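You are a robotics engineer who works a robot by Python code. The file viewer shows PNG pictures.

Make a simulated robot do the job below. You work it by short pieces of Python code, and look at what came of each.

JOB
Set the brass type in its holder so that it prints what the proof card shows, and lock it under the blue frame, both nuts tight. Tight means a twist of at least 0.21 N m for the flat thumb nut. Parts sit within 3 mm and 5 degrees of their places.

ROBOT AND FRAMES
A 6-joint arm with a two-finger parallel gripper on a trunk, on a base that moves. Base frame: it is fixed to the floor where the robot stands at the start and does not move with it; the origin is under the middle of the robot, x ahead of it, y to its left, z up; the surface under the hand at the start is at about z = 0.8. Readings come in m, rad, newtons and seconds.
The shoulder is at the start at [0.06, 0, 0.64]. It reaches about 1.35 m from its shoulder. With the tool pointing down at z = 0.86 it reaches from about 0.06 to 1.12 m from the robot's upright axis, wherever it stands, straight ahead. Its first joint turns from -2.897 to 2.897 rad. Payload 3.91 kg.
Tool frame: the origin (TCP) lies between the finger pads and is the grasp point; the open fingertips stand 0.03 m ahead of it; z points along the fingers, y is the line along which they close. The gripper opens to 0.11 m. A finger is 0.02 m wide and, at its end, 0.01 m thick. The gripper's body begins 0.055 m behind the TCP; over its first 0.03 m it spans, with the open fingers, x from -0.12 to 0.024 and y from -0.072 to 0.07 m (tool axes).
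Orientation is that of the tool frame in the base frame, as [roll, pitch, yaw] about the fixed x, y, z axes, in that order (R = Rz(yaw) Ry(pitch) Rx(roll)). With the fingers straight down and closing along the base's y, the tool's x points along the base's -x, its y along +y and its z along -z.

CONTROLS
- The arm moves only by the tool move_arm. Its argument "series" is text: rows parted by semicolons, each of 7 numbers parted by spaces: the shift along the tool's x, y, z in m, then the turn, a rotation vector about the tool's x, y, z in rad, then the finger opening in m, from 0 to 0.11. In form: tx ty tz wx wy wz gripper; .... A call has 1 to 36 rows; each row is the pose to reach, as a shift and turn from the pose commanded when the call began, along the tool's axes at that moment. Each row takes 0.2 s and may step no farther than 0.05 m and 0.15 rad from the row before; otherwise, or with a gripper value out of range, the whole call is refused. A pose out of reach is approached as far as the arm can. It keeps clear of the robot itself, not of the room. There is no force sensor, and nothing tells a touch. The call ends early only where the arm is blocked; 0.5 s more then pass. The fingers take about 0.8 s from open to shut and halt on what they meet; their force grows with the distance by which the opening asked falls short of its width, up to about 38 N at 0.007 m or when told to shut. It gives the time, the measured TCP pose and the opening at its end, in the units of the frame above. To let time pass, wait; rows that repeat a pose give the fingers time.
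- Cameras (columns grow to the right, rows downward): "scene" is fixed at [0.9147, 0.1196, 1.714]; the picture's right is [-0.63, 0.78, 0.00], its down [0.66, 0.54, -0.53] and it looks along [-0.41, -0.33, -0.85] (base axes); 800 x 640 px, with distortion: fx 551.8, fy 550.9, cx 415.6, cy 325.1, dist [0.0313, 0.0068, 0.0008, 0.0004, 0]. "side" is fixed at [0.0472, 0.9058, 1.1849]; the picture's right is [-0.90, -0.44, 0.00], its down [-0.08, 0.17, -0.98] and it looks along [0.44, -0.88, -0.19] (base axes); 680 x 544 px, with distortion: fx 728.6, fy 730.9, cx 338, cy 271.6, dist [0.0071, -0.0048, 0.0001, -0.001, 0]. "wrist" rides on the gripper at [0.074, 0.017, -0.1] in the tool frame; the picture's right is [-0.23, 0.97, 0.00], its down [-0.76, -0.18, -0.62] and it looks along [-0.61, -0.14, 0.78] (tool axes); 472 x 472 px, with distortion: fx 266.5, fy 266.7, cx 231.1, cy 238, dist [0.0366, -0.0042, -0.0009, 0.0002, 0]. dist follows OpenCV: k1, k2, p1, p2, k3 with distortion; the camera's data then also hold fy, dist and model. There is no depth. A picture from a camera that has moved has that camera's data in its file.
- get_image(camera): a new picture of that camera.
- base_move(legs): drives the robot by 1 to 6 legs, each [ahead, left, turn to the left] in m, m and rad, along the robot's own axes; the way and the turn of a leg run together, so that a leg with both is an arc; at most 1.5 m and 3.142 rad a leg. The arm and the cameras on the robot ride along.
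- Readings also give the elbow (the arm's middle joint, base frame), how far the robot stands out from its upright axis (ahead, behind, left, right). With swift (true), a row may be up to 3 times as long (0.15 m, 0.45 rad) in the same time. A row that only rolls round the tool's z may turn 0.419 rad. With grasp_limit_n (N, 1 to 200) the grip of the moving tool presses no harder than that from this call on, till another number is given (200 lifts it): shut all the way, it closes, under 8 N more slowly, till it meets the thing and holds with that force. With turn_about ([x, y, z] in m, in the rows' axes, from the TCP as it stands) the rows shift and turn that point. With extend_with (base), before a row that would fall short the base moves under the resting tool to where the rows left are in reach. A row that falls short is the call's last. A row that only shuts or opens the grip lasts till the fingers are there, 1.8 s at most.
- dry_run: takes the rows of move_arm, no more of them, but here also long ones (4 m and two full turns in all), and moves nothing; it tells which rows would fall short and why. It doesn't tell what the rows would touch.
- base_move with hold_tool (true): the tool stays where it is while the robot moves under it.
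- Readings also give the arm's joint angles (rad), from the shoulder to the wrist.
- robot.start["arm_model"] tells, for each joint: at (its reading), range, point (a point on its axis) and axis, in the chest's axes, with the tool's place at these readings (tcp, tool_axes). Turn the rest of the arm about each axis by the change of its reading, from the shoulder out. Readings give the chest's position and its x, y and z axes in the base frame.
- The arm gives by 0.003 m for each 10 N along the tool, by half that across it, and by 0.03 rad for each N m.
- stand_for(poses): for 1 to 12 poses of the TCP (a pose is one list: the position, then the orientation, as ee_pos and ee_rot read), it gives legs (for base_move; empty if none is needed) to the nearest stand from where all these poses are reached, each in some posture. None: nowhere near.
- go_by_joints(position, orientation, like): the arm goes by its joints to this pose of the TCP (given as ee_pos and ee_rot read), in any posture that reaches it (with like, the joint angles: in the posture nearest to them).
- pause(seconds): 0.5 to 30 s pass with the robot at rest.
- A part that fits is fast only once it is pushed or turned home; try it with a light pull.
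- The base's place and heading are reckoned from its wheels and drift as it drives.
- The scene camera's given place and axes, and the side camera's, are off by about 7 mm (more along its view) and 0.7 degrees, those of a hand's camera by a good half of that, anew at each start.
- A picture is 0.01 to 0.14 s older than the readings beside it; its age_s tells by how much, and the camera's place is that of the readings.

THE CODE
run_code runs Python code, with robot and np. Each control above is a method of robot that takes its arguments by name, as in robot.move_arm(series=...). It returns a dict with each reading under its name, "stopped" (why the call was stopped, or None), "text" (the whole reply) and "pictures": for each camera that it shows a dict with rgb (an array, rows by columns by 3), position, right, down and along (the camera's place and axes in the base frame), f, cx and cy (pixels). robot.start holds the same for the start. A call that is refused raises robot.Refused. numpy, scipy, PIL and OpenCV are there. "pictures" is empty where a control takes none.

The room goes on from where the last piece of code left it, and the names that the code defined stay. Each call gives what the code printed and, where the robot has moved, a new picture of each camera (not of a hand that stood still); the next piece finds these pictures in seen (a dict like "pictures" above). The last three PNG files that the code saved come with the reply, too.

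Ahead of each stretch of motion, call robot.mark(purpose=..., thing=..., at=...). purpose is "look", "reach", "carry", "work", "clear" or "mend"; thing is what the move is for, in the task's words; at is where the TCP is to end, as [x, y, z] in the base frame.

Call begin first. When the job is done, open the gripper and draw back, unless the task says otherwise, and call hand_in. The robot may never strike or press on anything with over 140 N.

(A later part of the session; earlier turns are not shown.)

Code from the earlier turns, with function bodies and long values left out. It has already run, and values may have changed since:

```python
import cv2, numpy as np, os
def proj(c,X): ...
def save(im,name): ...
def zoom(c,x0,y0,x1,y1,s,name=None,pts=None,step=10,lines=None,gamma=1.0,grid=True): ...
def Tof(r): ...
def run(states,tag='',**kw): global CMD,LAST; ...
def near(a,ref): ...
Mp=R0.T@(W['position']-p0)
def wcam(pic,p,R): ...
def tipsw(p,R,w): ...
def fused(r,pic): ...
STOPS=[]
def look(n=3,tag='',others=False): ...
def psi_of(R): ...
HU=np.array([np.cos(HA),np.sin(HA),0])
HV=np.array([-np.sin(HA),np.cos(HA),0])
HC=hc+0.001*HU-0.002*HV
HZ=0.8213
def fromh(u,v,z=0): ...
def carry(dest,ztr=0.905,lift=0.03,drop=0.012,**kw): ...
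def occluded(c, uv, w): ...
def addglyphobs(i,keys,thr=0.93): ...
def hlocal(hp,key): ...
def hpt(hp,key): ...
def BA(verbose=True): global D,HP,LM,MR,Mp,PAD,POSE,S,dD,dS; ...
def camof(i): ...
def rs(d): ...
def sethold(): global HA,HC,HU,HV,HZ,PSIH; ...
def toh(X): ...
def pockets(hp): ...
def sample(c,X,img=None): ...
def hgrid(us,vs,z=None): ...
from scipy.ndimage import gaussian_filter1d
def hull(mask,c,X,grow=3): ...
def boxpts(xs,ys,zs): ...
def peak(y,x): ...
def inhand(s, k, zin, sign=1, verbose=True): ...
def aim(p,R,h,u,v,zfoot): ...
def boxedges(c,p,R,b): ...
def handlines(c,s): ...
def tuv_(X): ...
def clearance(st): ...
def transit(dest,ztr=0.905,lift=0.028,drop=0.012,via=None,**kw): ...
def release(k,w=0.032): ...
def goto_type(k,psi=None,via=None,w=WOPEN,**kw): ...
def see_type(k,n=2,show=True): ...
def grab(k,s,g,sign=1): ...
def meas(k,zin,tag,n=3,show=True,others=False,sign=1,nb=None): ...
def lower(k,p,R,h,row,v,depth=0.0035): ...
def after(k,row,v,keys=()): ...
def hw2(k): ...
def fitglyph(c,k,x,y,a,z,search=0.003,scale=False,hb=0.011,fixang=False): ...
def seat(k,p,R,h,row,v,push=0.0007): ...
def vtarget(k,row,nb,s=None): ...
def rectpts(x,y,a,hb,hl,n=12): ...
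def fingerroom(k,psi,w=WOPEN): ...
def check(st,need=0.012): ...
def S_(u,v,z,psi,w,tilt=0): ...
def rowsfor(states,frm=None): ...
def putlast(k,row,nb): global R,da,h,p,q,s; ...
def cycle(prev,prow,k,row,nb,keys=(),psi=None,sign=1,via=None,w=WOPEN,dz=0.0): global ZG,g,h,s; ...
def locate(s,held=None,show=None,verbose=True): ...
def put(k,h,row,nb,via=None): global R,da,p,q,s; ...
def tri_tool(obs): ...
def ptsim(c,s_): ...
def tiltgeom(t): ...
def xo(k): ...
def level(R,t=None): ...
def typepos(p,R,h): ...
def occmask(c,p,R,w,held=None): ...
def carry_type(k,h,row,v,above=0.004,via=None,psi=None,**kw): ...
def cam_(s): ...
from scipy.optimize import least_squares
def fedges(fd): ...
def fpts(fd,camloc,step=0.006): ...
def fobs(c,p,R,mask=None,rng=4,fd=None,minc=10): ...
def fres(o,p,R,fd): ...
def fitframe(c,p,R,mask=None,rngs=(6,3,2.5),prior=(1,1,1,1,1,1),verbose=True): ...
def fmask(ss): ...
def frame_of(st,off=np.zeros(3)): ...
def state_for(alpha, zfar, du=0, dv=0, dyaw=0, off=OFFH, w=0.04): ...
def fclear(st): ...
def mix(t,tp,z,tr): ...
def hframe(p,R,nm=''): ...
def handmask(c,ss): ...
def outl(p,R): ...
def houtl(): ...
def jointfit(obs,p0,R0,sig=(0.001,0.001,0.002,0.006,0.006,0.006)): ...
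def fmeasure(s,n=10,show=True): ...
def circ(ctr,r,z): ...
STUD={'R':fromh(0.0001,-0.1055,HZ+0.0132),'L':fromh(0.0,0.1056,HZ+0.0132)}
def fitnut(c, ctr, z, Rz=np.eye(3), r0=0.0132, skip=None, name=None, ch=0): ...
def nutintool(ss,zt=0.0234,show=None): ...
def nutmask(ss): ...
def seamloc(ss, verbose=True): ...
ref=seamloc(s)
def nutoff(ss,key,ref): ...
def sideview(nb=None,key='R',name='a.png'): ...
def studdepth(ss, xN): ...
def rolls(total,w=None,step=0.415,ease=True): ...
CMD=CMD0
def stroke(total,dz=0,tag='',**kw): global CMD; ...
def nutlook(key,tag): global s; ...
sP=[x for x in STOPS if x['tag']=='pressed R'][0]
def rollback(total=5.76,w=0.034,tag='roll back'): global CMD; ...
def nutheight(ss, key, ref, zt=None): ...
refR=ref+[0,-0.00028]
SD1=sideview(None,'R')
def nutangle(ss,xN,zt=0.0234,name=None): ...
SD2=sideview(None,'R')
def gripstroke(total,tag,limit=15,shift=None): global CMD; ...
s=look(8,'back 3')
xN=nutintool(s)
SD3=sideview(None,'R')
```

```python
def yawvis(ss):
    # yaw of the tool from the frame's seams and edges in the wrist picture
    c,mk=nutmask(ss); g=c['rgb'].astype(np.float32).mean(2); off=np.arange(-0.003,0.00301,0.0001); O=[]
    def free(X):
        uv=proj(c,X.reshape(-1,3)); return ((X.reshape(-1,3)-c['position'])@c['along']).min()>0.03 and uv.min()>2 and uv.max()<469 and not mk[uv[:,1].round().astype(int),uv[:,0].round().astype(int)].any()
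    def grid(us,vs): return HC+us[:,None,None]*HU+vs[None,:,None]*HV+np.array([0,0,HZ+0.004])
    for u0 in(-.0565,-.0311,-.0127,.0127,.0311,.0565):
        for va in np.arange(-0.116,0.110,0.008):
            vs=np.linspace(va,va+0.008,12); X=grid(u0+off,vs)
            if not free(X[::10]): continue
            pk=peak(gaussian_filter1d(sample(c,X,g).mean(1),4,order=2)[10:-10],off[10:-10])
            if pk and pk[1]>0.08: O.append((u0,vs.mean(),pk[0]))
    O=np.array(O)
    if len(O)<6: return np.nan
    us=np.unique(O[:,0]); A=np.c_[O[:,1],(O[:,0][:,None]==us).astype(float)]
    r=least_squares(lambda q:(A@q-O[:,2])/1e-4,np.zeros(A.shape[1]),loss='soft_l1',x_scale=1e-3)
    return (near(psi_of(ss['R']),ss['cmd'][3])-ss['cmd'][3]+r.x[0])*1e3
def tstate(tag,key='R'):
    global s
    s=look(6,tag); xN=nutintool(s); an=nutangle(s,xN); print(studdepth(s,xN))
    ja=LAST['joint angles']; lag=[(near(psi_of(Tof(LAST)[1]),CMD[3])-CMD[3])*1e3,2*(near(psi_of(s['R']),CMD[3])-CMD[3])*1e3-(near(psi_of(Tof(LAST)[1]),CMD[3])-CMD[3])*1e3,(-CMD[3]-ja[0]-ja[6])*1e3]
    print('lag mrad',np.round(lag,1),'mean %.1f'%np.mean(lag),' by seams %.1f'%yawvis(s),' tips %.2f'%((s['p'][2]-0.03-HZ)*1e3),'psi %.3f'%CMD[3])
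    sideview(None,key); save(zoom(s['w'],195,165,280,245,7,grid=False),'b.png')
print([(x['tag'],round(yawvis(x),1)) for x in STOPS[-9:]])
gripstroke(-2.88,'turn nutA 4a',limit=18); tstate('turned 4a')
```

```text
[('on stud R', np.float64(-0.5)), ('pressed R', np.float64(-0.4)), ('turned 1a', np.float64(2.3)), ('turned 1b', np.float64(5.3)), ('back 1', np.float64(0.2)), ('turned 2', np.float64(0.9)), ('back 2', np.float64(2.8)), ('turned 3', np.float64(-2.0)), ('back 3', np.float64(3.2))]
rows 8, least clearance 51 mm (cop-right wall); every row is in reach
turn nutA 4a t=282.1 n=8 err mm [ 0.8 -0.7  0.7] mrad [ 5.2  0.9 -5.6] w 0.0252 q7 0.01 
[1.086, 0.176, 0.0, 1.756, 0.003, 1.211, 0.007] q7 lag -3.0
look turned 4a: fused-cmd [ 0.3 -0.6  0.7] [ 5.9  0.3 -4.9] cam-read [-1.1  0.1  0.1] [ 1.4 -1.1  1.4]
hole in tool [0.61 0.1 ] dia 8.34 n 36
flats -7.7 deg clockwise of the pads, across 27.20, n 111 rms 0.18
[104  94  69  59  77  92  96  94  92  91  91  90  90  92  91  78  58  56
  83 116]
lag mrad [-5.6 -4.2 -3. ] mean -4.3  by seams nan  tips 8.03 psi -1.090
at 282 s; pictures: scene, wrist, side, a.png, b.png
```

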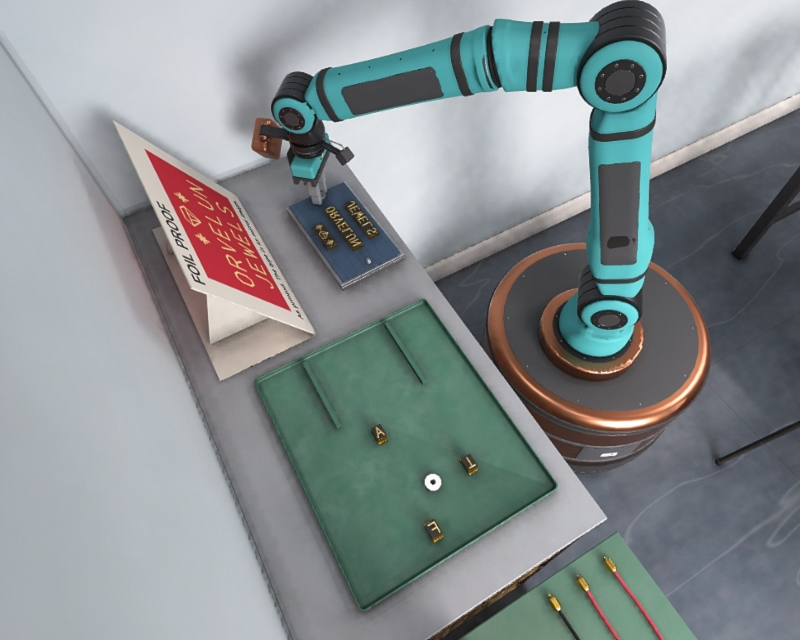

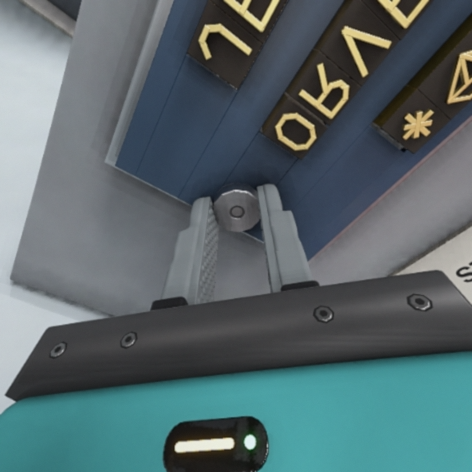

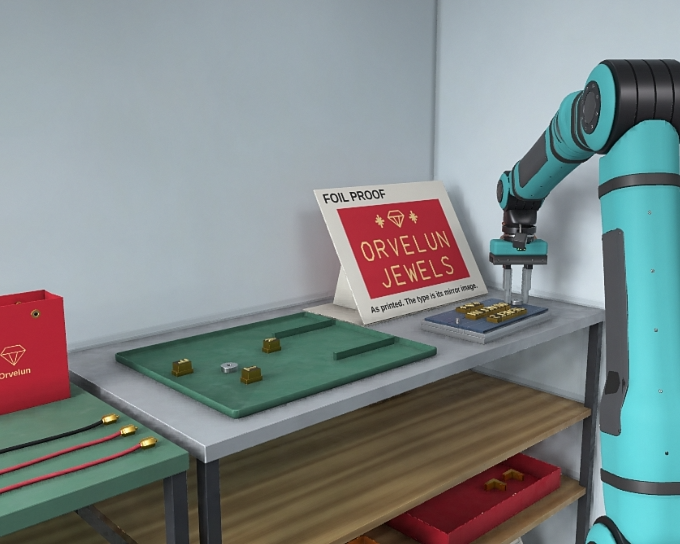

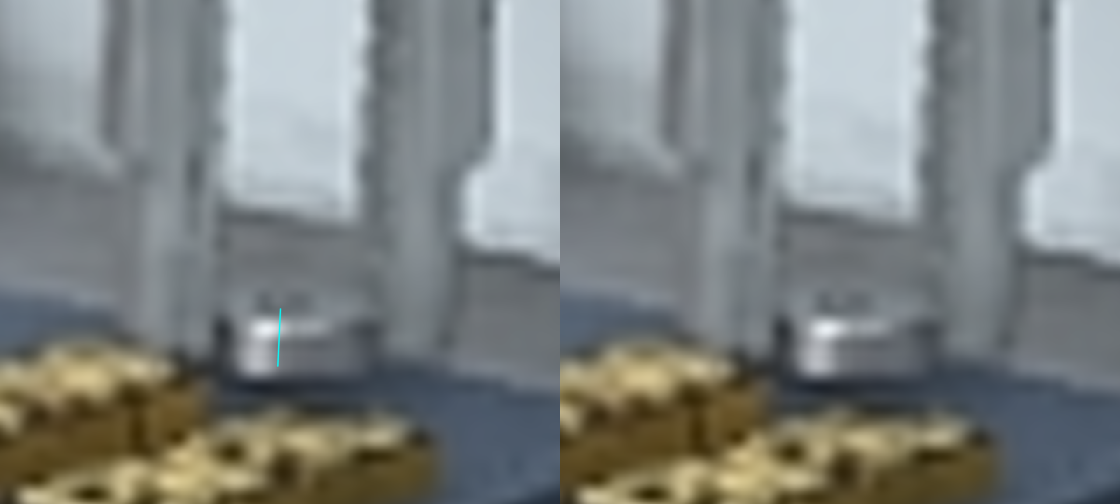

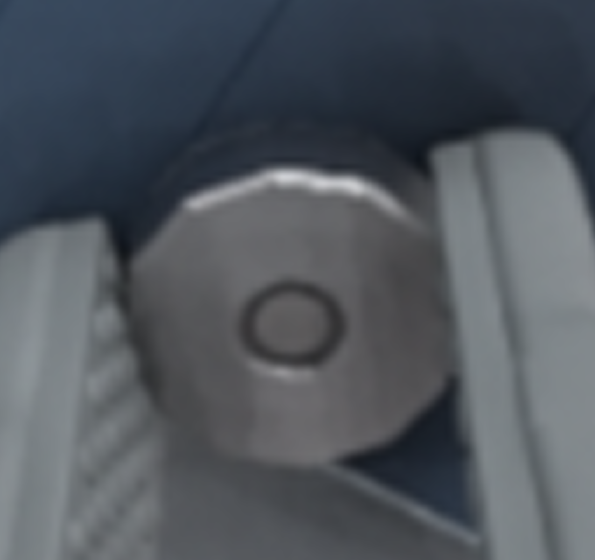

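```python
stroke(-1.18,0,'turn nutA 4b'); tstate('turned 4b')
```

```text
rows 3, least clearance 44 mm (cop-right wall); every row is in reach
turn nutA 4b t=283.3 n=3 err mm [ 0.9 -0.7  0.5] mrad [ 1.9 -2.4 -1.6] w 0.0252 q7 1.19 
[1.086, 0.175, 0.0, 1.758, 0.007, 1.206, 1.185] q7 lag -1.0
look turned 4b: fused-cmd [ 0.2 -0.8  0.7] [ 2.2 -2.8 -2.8] cam-read [-1.5 -0.2  0.4] [ 0.6 -0.9 -2.3]
hole in tool [0.61 0.01] dia 8.36 n 36
flats -8.0 deg clockwise of the pads, across 27.06, n 118 rms 0.21
[111 100  73  58  71  90  96  95  94  94  93  93  93  94  95  86  67  77
 129 177]
lag mrad [-1.6 -3.9 -1. ] mean -2.2  by seams 1.2  tips 7.96 psi -2.270
at 283 s; pictures: scene, wrist, side, a.png, b.png
```

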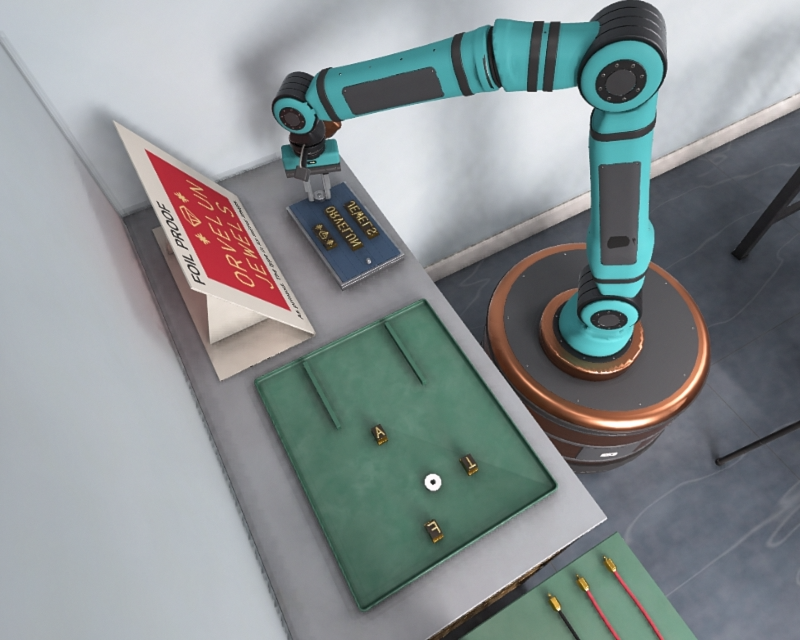

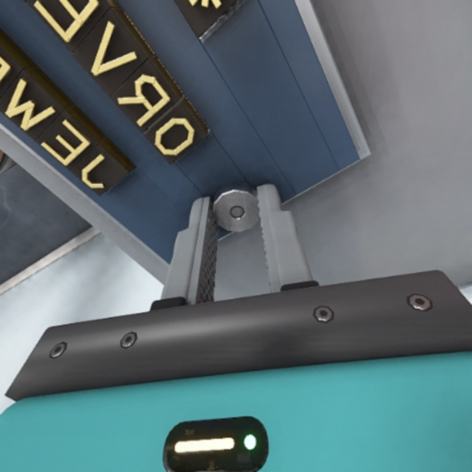

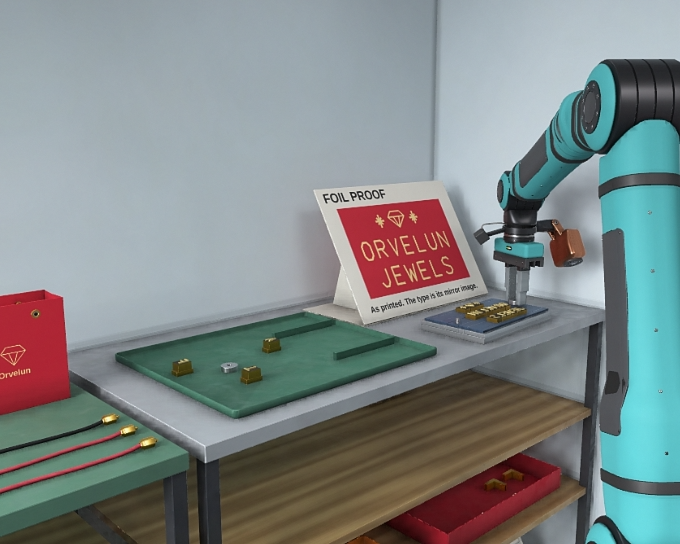

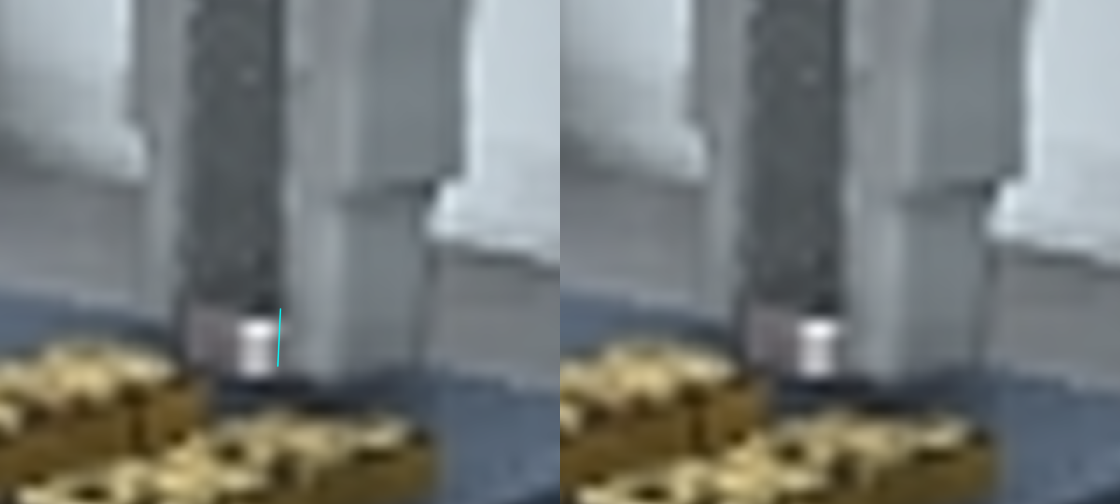

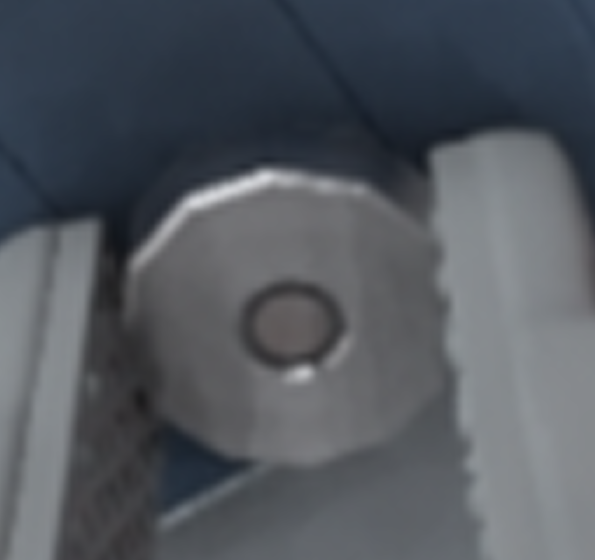

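```python
stroke(-0.92,0,'turn nutA 4c'); tstate('turned 4c')
```

```text
rows 3, least clearance 62 mm (cop-right wall); every row is in reach
turn nutA 4c t=284.5 n=3 err mm [ 1.  -0.9  0.4] mrad [ 3.7  1.8 -1.6] w 0.0252 q7 2.11 
[1.086, 0.176, 0.0, 1.756, 0.003, 1.21, 2.108] q7 lag -4.0
look turned 4c: fused-cmd [-0.1 -1.5  0.4] [ 2.8  0.6 -3.1] cam-read [-2.1 -1.2 -0. ] [-1.8 -2.4 -3.1]
hole in tool [ 0.55 -0.06] dia 8.36 n 36
flats -7.1 deg clockwise of the pads, across 26.89, n 118 rms 0.22
[106  95  66  53  70  92  98  98  97  97  96  97  98  99 100  90  69  53
  76 121]
lag mrad [-1.6 -4.6 -4. ] mean -3.4  by seams -4.2  tips 7.67 psi -3.190
at 284 s; pictures: scene, wrist, side, a.png, b.png
```

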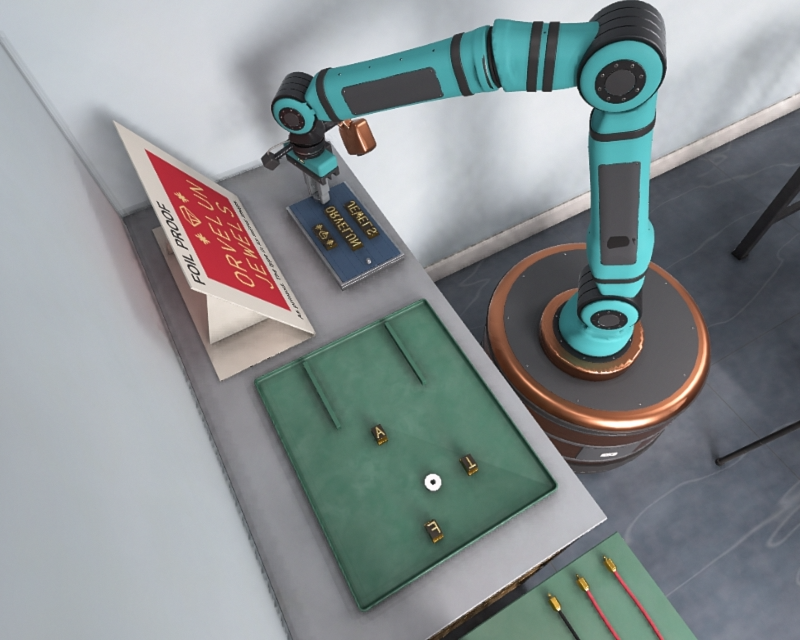

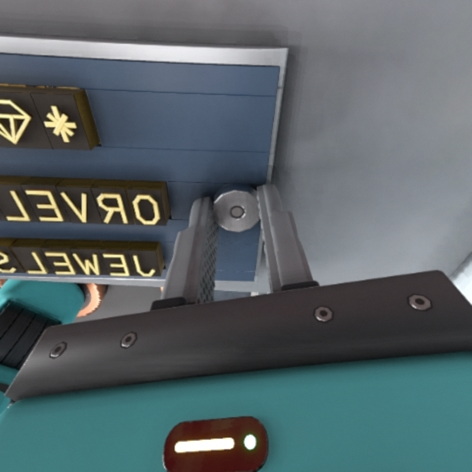

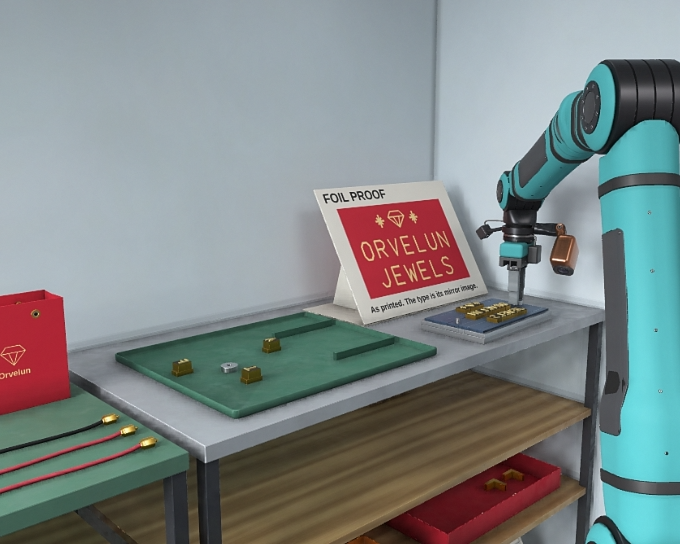

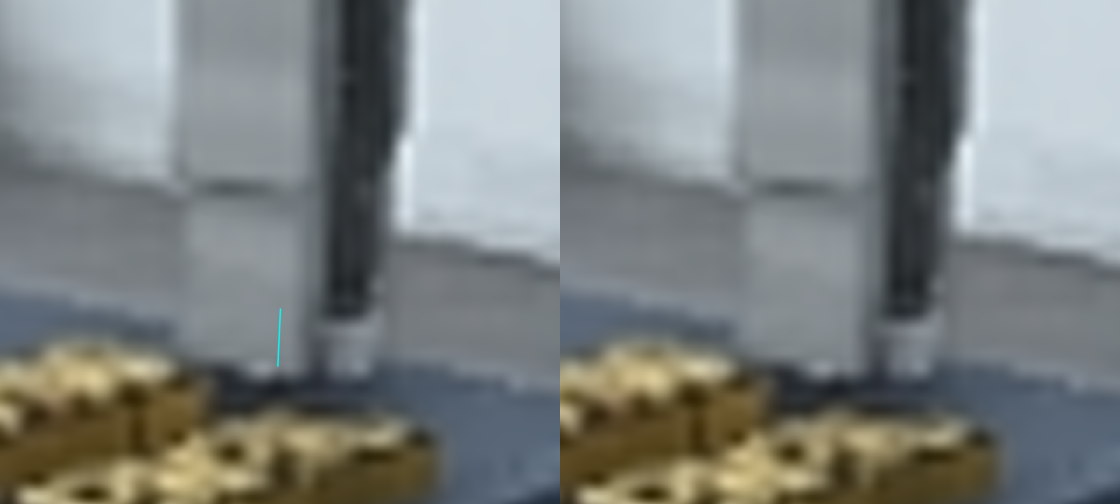

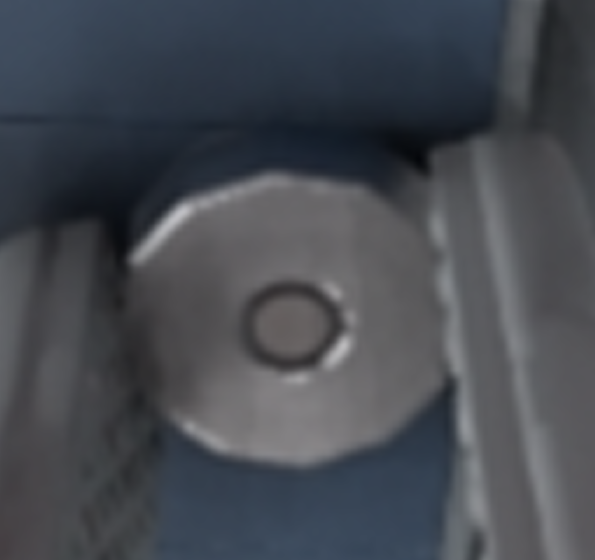

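```python
stroke(-0.80,0,'turn nutA 4d'); tstate('turned 4d')
```

```text
rows 2, least clearance 115 mm (cam-right wall); every row is in reach
turn nutA 4d t=285.4 n=2 err mm [ 0.9 -1.1  0.2] mrad [ 1.7 -1.9 -0.6] w 0.0252 q7 2.90 
[1.086, 0.176, 0.0, 1.756, 0.005, 1.208, 2.902] q7 lag 2.0
look turned 4d: fused-cmd [-0.3 -1.3  0.1] [ 2.3 -1.8 -1.2] cam-read [-2.3 -0.5 -0.3] [ 1.1  0.2 -1.2]
hole in tool [ 0.48 -0.16] dia 8.54 n 36
flats -7.5 deg clockwise of the pads, across 26.60, n 118 rms 0.14
[128 106  71  58  74  95  99 100 101 101 101 102 105 107 108  97  75  56
  73 122]
lag mrad [-0.6 -1.7  2. ] mean -0.1  by seams 2.2  tips 7.33 psi -3.990
at 285 s; pictures: scene, wrist, side, a.png, b.png
```

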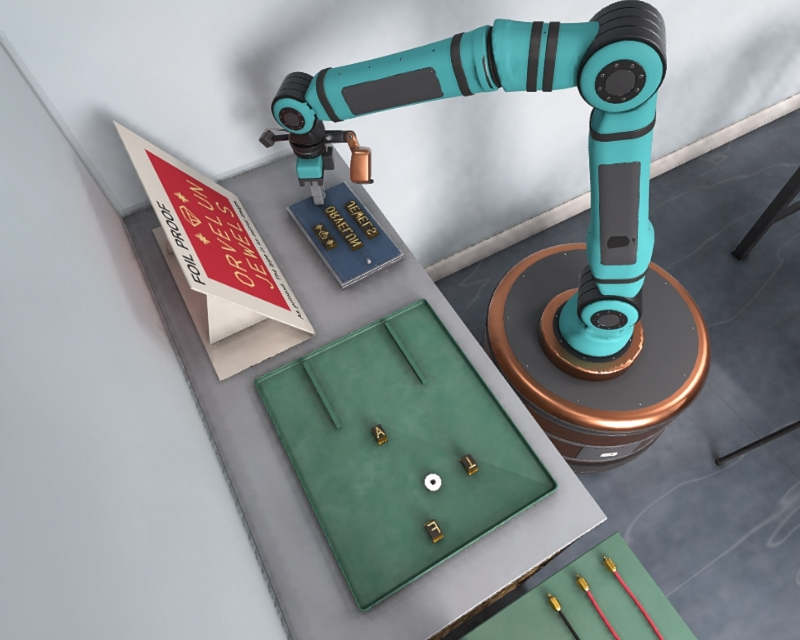

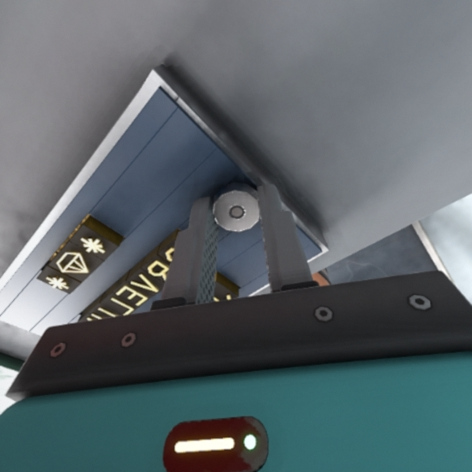

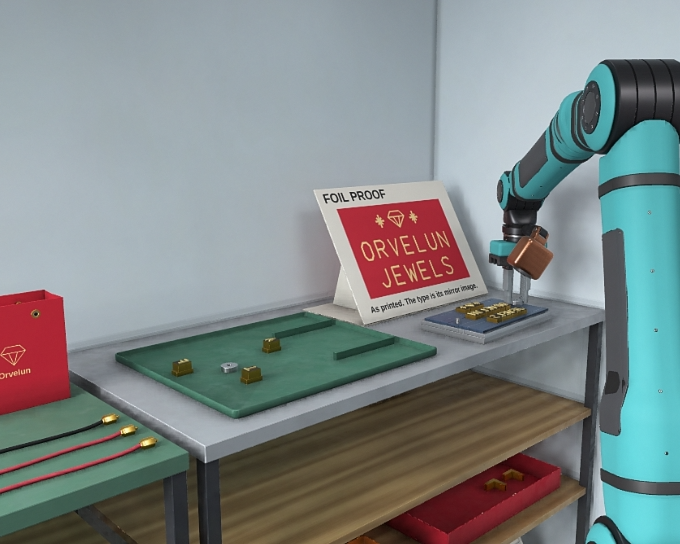

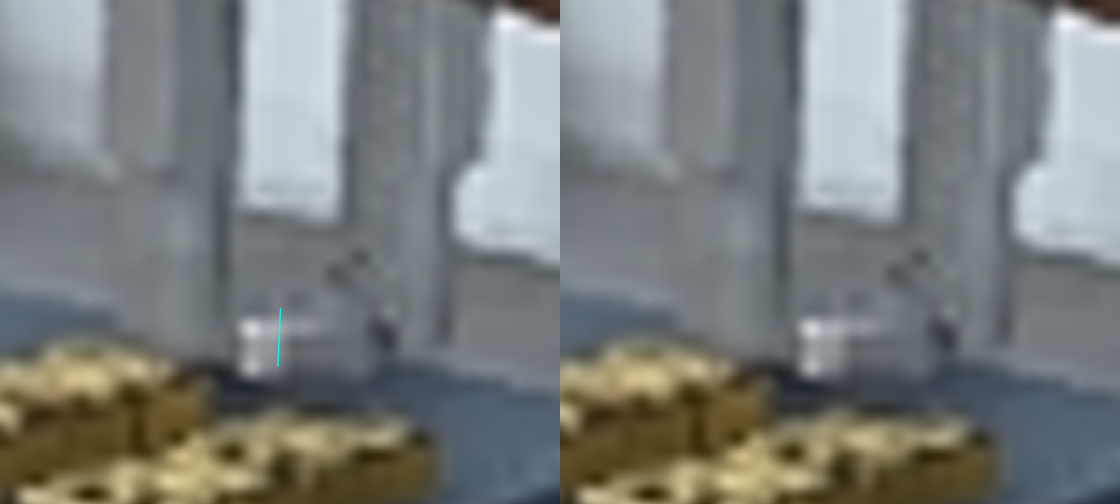

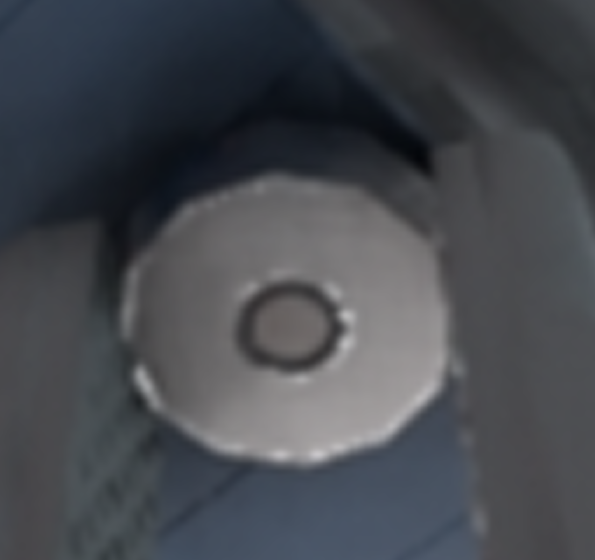

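```python
rollback(5.78)
s=look(8,'back 4'); nutheight(s,'R',refR); xN=nutintool(s); print(studdepth(s,xN)); nutangle(s,xN)
save(np.hstack([zoom(x['w'],195,165,280,245,7,grid=False,gamma=0.6) for x in([y for y in STOPS if y['tag']=='back 3'][0],s)]),'b.png'); SD4=sideview(None,'R')
q=proj(SD4,STUD['R'])[0]
save(np.hstack([zoom(x,q[0]-10,q[1]-10,q[0]+10,q[1]+10,14,grid=False) for x in(SD1,SD2,SD3,SD4)]),'c.png')
```

```text
rows 15, least clearance 44 mm (cop-right wall); every row is in reach
roll back t=289.3 n=15 err mm [-1.3 -0.8  2.1] mrad [ 1.3 -1.3  0.6] w 0.0344 q7 -2.88 
[1.086, 0.175, 0.0, 1.756, 0.002, 1.208, -2.876] q7 lag -0.0
look back 4: fused-cmd [-0.9 -0.8  1. ] [ 0.7 -1.6 -0.4] cam-read [ 0.7 -0.  -2.2] [-1.2 -0.5 -1.9]
hole in tool [ 0.91 -0.76] dia 8.53 n 36
nut top above holder 13.38, side miss [0.12 0.  ] tool axis - stud [-0.7  -0.48]
hole in tool [ 0.91 -0.76] dia 8.53 n 36
[145 118  78  64  87 110 119 118 116 117 118 118 119 120 118 105  77  69
  98 139]
flats -7.4 deg clockwise of the pads, across 26.46, n 180 rms 0.12
at 289 s; pictures: scene, wrist, side, b.png, a.png, c.png
```

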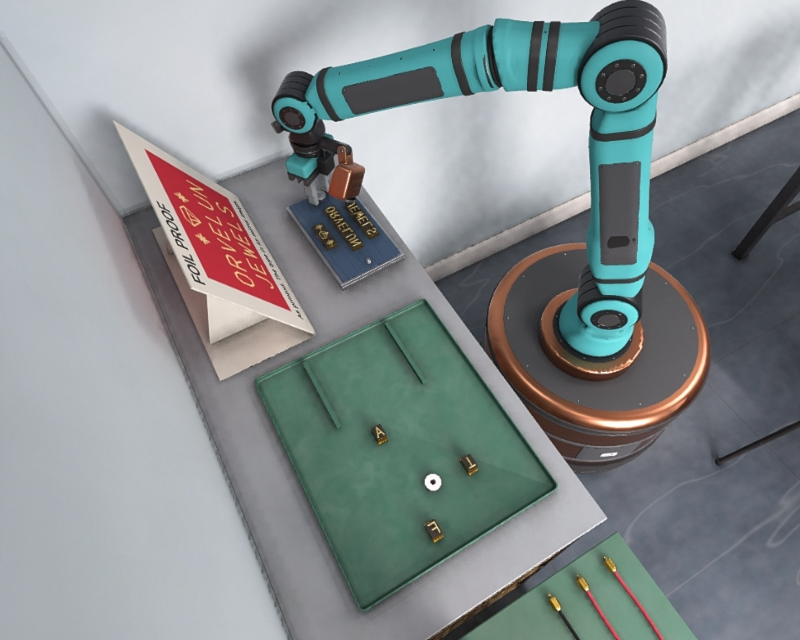

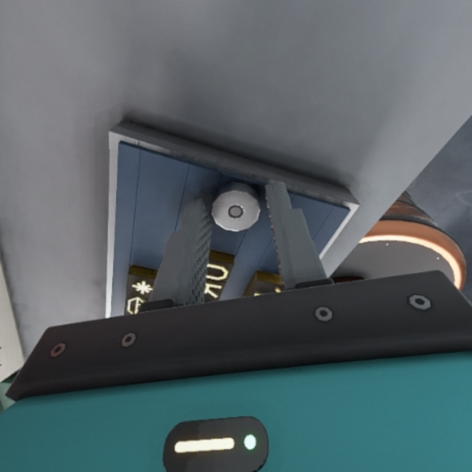

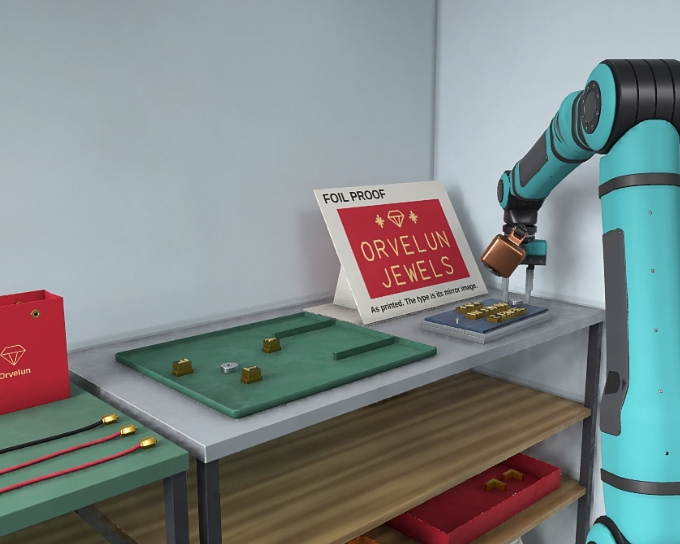

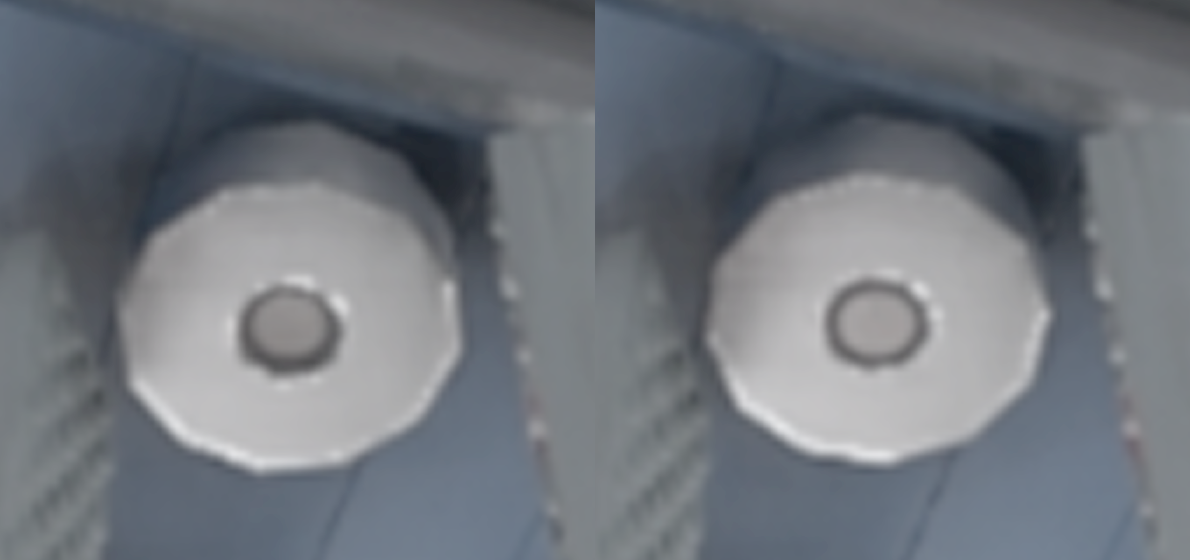

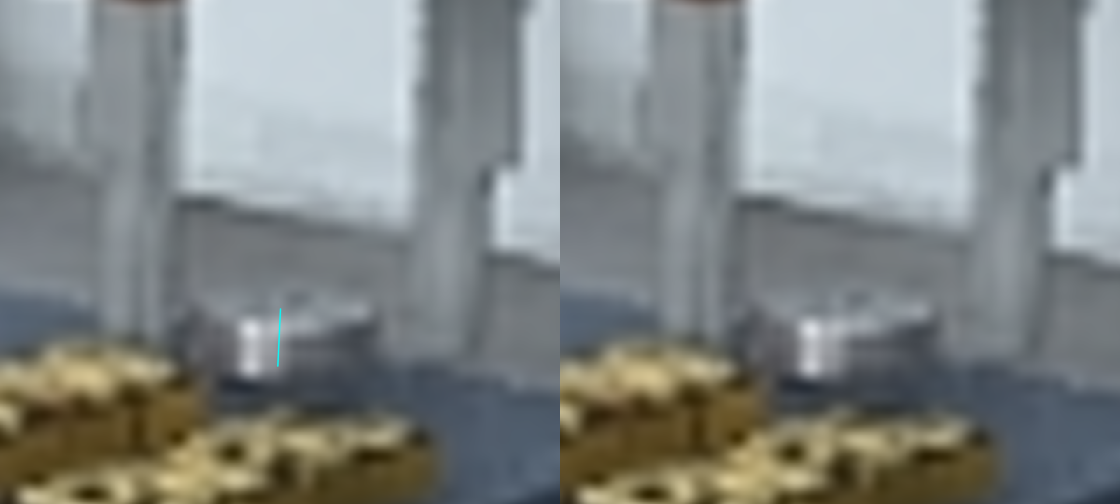

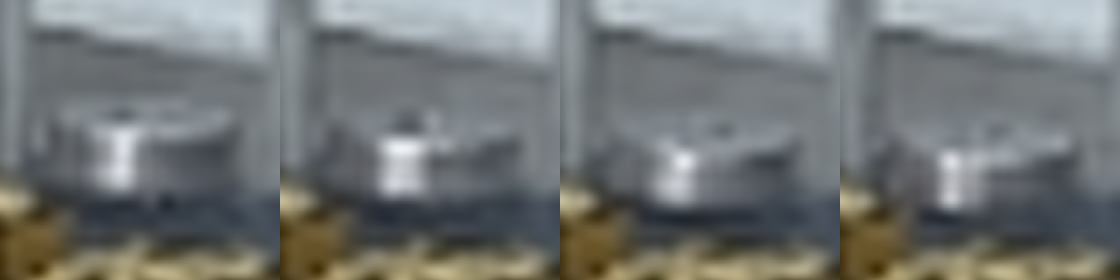

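```python
gripstroke(-1.70,'turn nutA 5a',limit=18,shift=0.0003*HU+0.0003*HV+[0,0,-0.0007]); tstate('turned 5a')
```

```text
rows 7, least clearance 60 mm (cop-card); every row is in reach
turn nutA 5a t=291.7 n=7 err mm [-1.5 -0.3  1.2] mrad [ 5.6  0.5 -0.4] w 0.0268 q7 -1.18 
[1.086, 0.178, 0.0, 1.756, 0.003, 1.211, -1.176] q7 lag -0.0
look turned 5a: fused-cmd [-1.1 -0.9  0.7] [ 5.8  0.5 -1.1] cam-read [ 0.8 -1.2 -0.9] [ 0.5 -0.  -1.4]
hole in tool [0.38 0.22] dia 8.54 n 36
flats -9.7 deg clockwise of the pads, across 26.89, n 118 rms 0.35
[91 85 71 67 72 78 80 80 80 79 79 79 79 80 81 78 68 58 64 86]
lag mrad [-0.4 -1.8 -0. ] mean -0.7  by seams -0.0  tips 7.32 psi 0.090
at 292 s; pictures: scene, wrist, side, a.png, b.png
```

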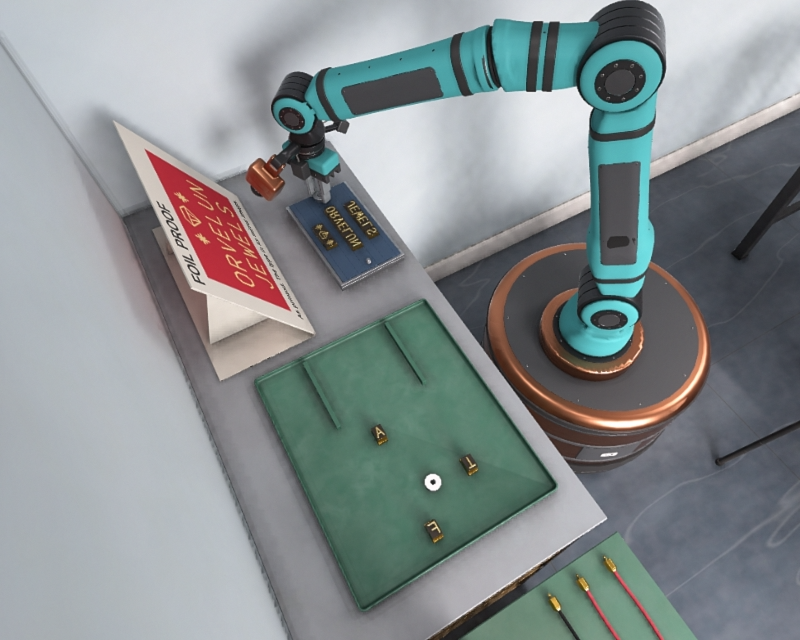

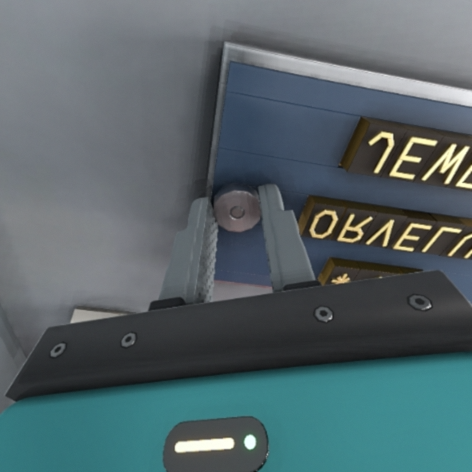

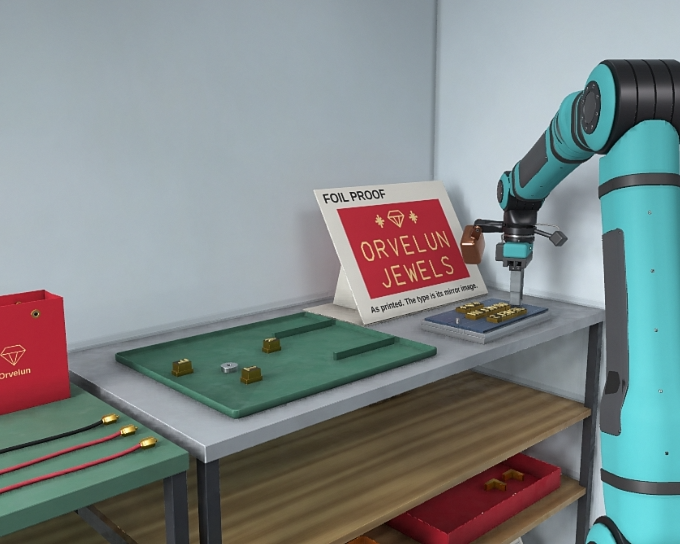

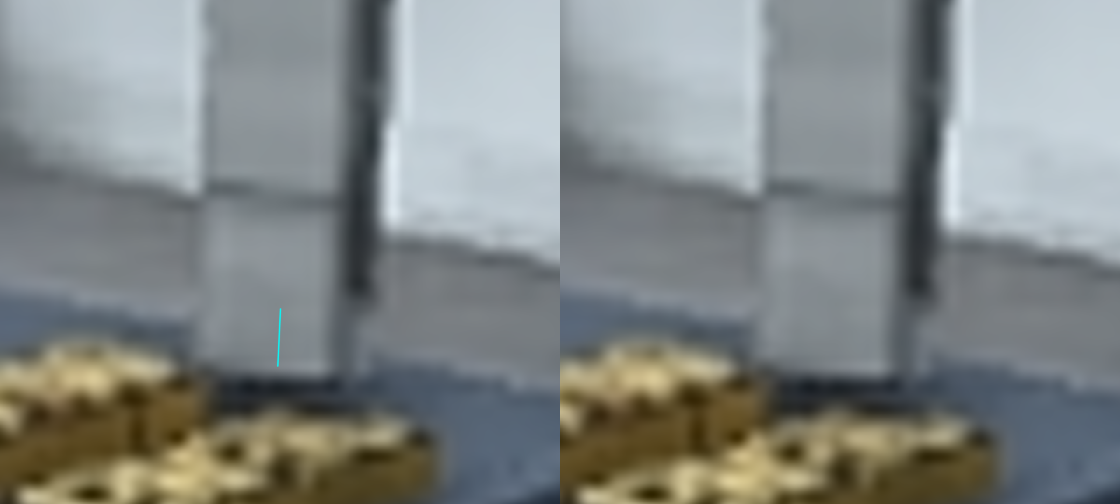

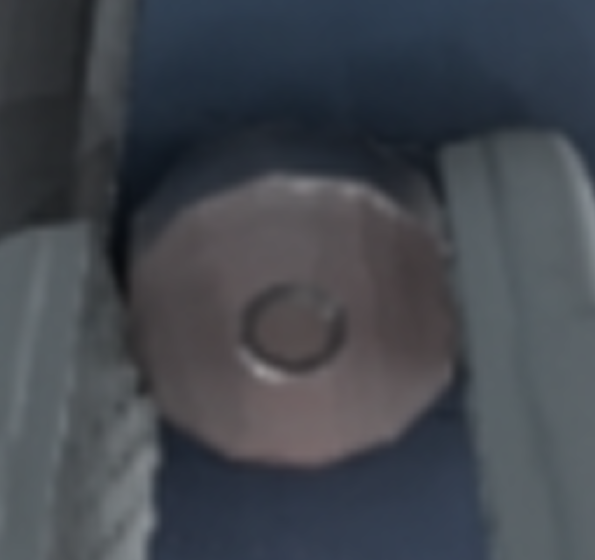

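```python
def slow(total,n,tag,**kw):
    st=[]
    for i in range(1,n+1):
        q=CMD.copy(); q[3]+=total*i/n; st.append(q)
    run(st,tag,**kw)
print(robot.get_image(camera='wrist')['text'][:600])
slow(-0.09,3,'tighten A 1'); tstate('tight A1')
```

```text
taken
tighten A 1 t=292.9 n=3 err mm [ 0.6 -1.2  1. ] mrad [ 0.6  2.  -6.6] w 0.0259 q7 -1.08 
look tight A1: fused-cmd [ 0.2 -1.   1.1] [ 1.1  1.8 -7.2] cam-read [-0.9  0.5  0.3] [ 1.  -0.3 -1.2]
hole in tool [1.24 0.22] dia 8.55 n 36
flats 13.8 deg clockwise of the pads, across 26.98, n 118 rms 0.34
[96 89 77 71 76 82 85 84 83 83 83 84 84 85 86 84 76 65 71 91]
lag mrad [-6.6 -7.8 -7. ] mean -7.1  by seams -7.1  tips 7.69 psi 0.000
at 293 s; pictures: scene, wrist, side, a.png, b.png
```

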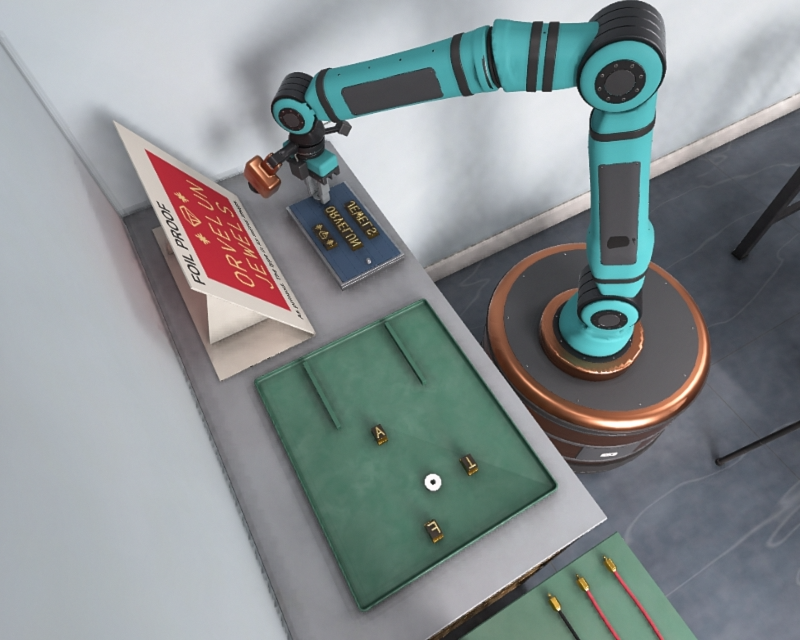

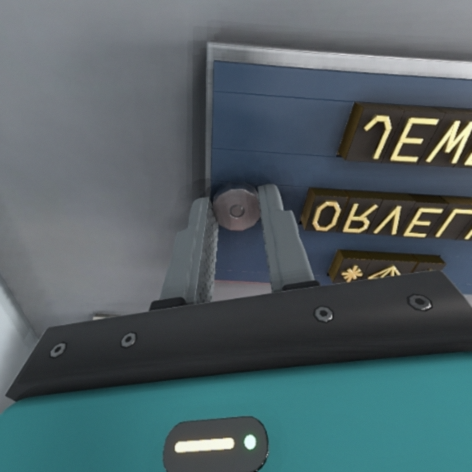

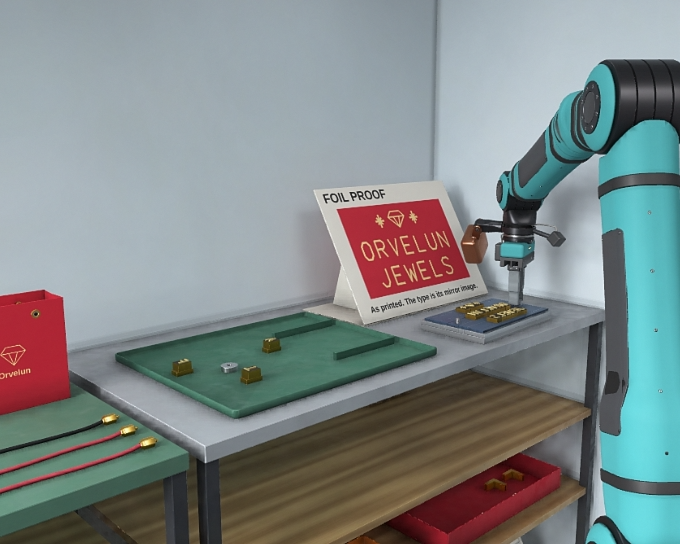

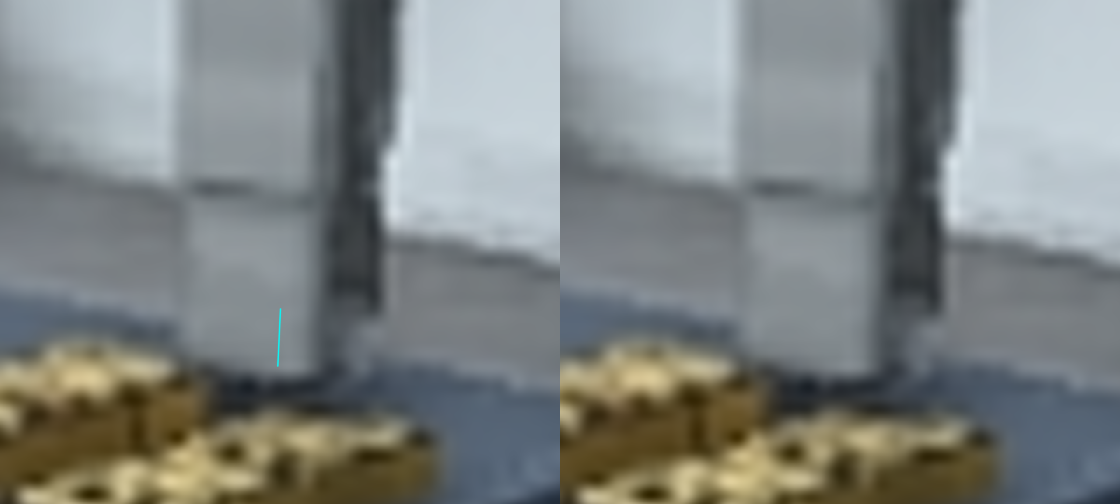

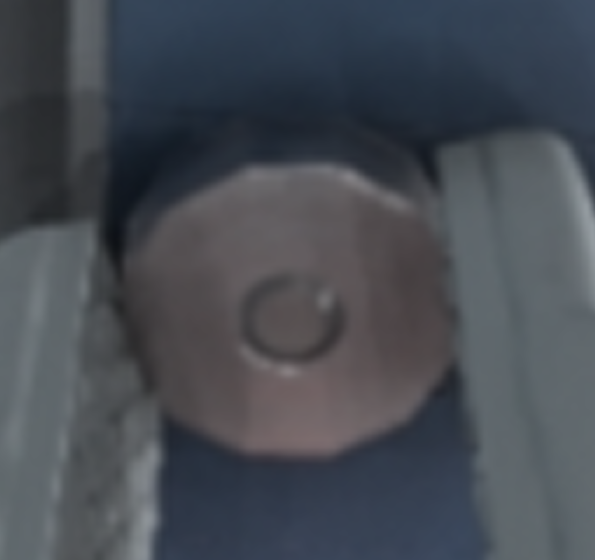

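```python
slow(-0.125,3,'tighten A 2',grasp_limit_n=30); tstate('tight A2')
```

```text
tighten A 2 t=293.8 n=3 err mm [ 0.5 -1.2  0.9] mrad [ 4.3  5.5 -1.6] w 0.0248 q7 -0.96 
look tight A2: fused-cmd [ 0.1 -1.2  1.4] [ 3.7  5.2 -2.4] cam-read [-0.9 -0.1  1.1] [-1.1 -0.6 -1.6]
hole in tool [0.93 0.19] dia 8.52 n 36
flats 8.0 deg clockwise of the pads, across 27.02, n 116 rms 0.28
[89 84 76 74 76 78 77 75 75 75 76 77 77 78 79 77 67 58 64 81]
lag mrad [-1.6 -3.2 -3. ] mean -2.6  by seams 1.1  tips 8.00 psi -0.125
at 294 s; pictures: scene, wrist, side, a.png, b.png
```

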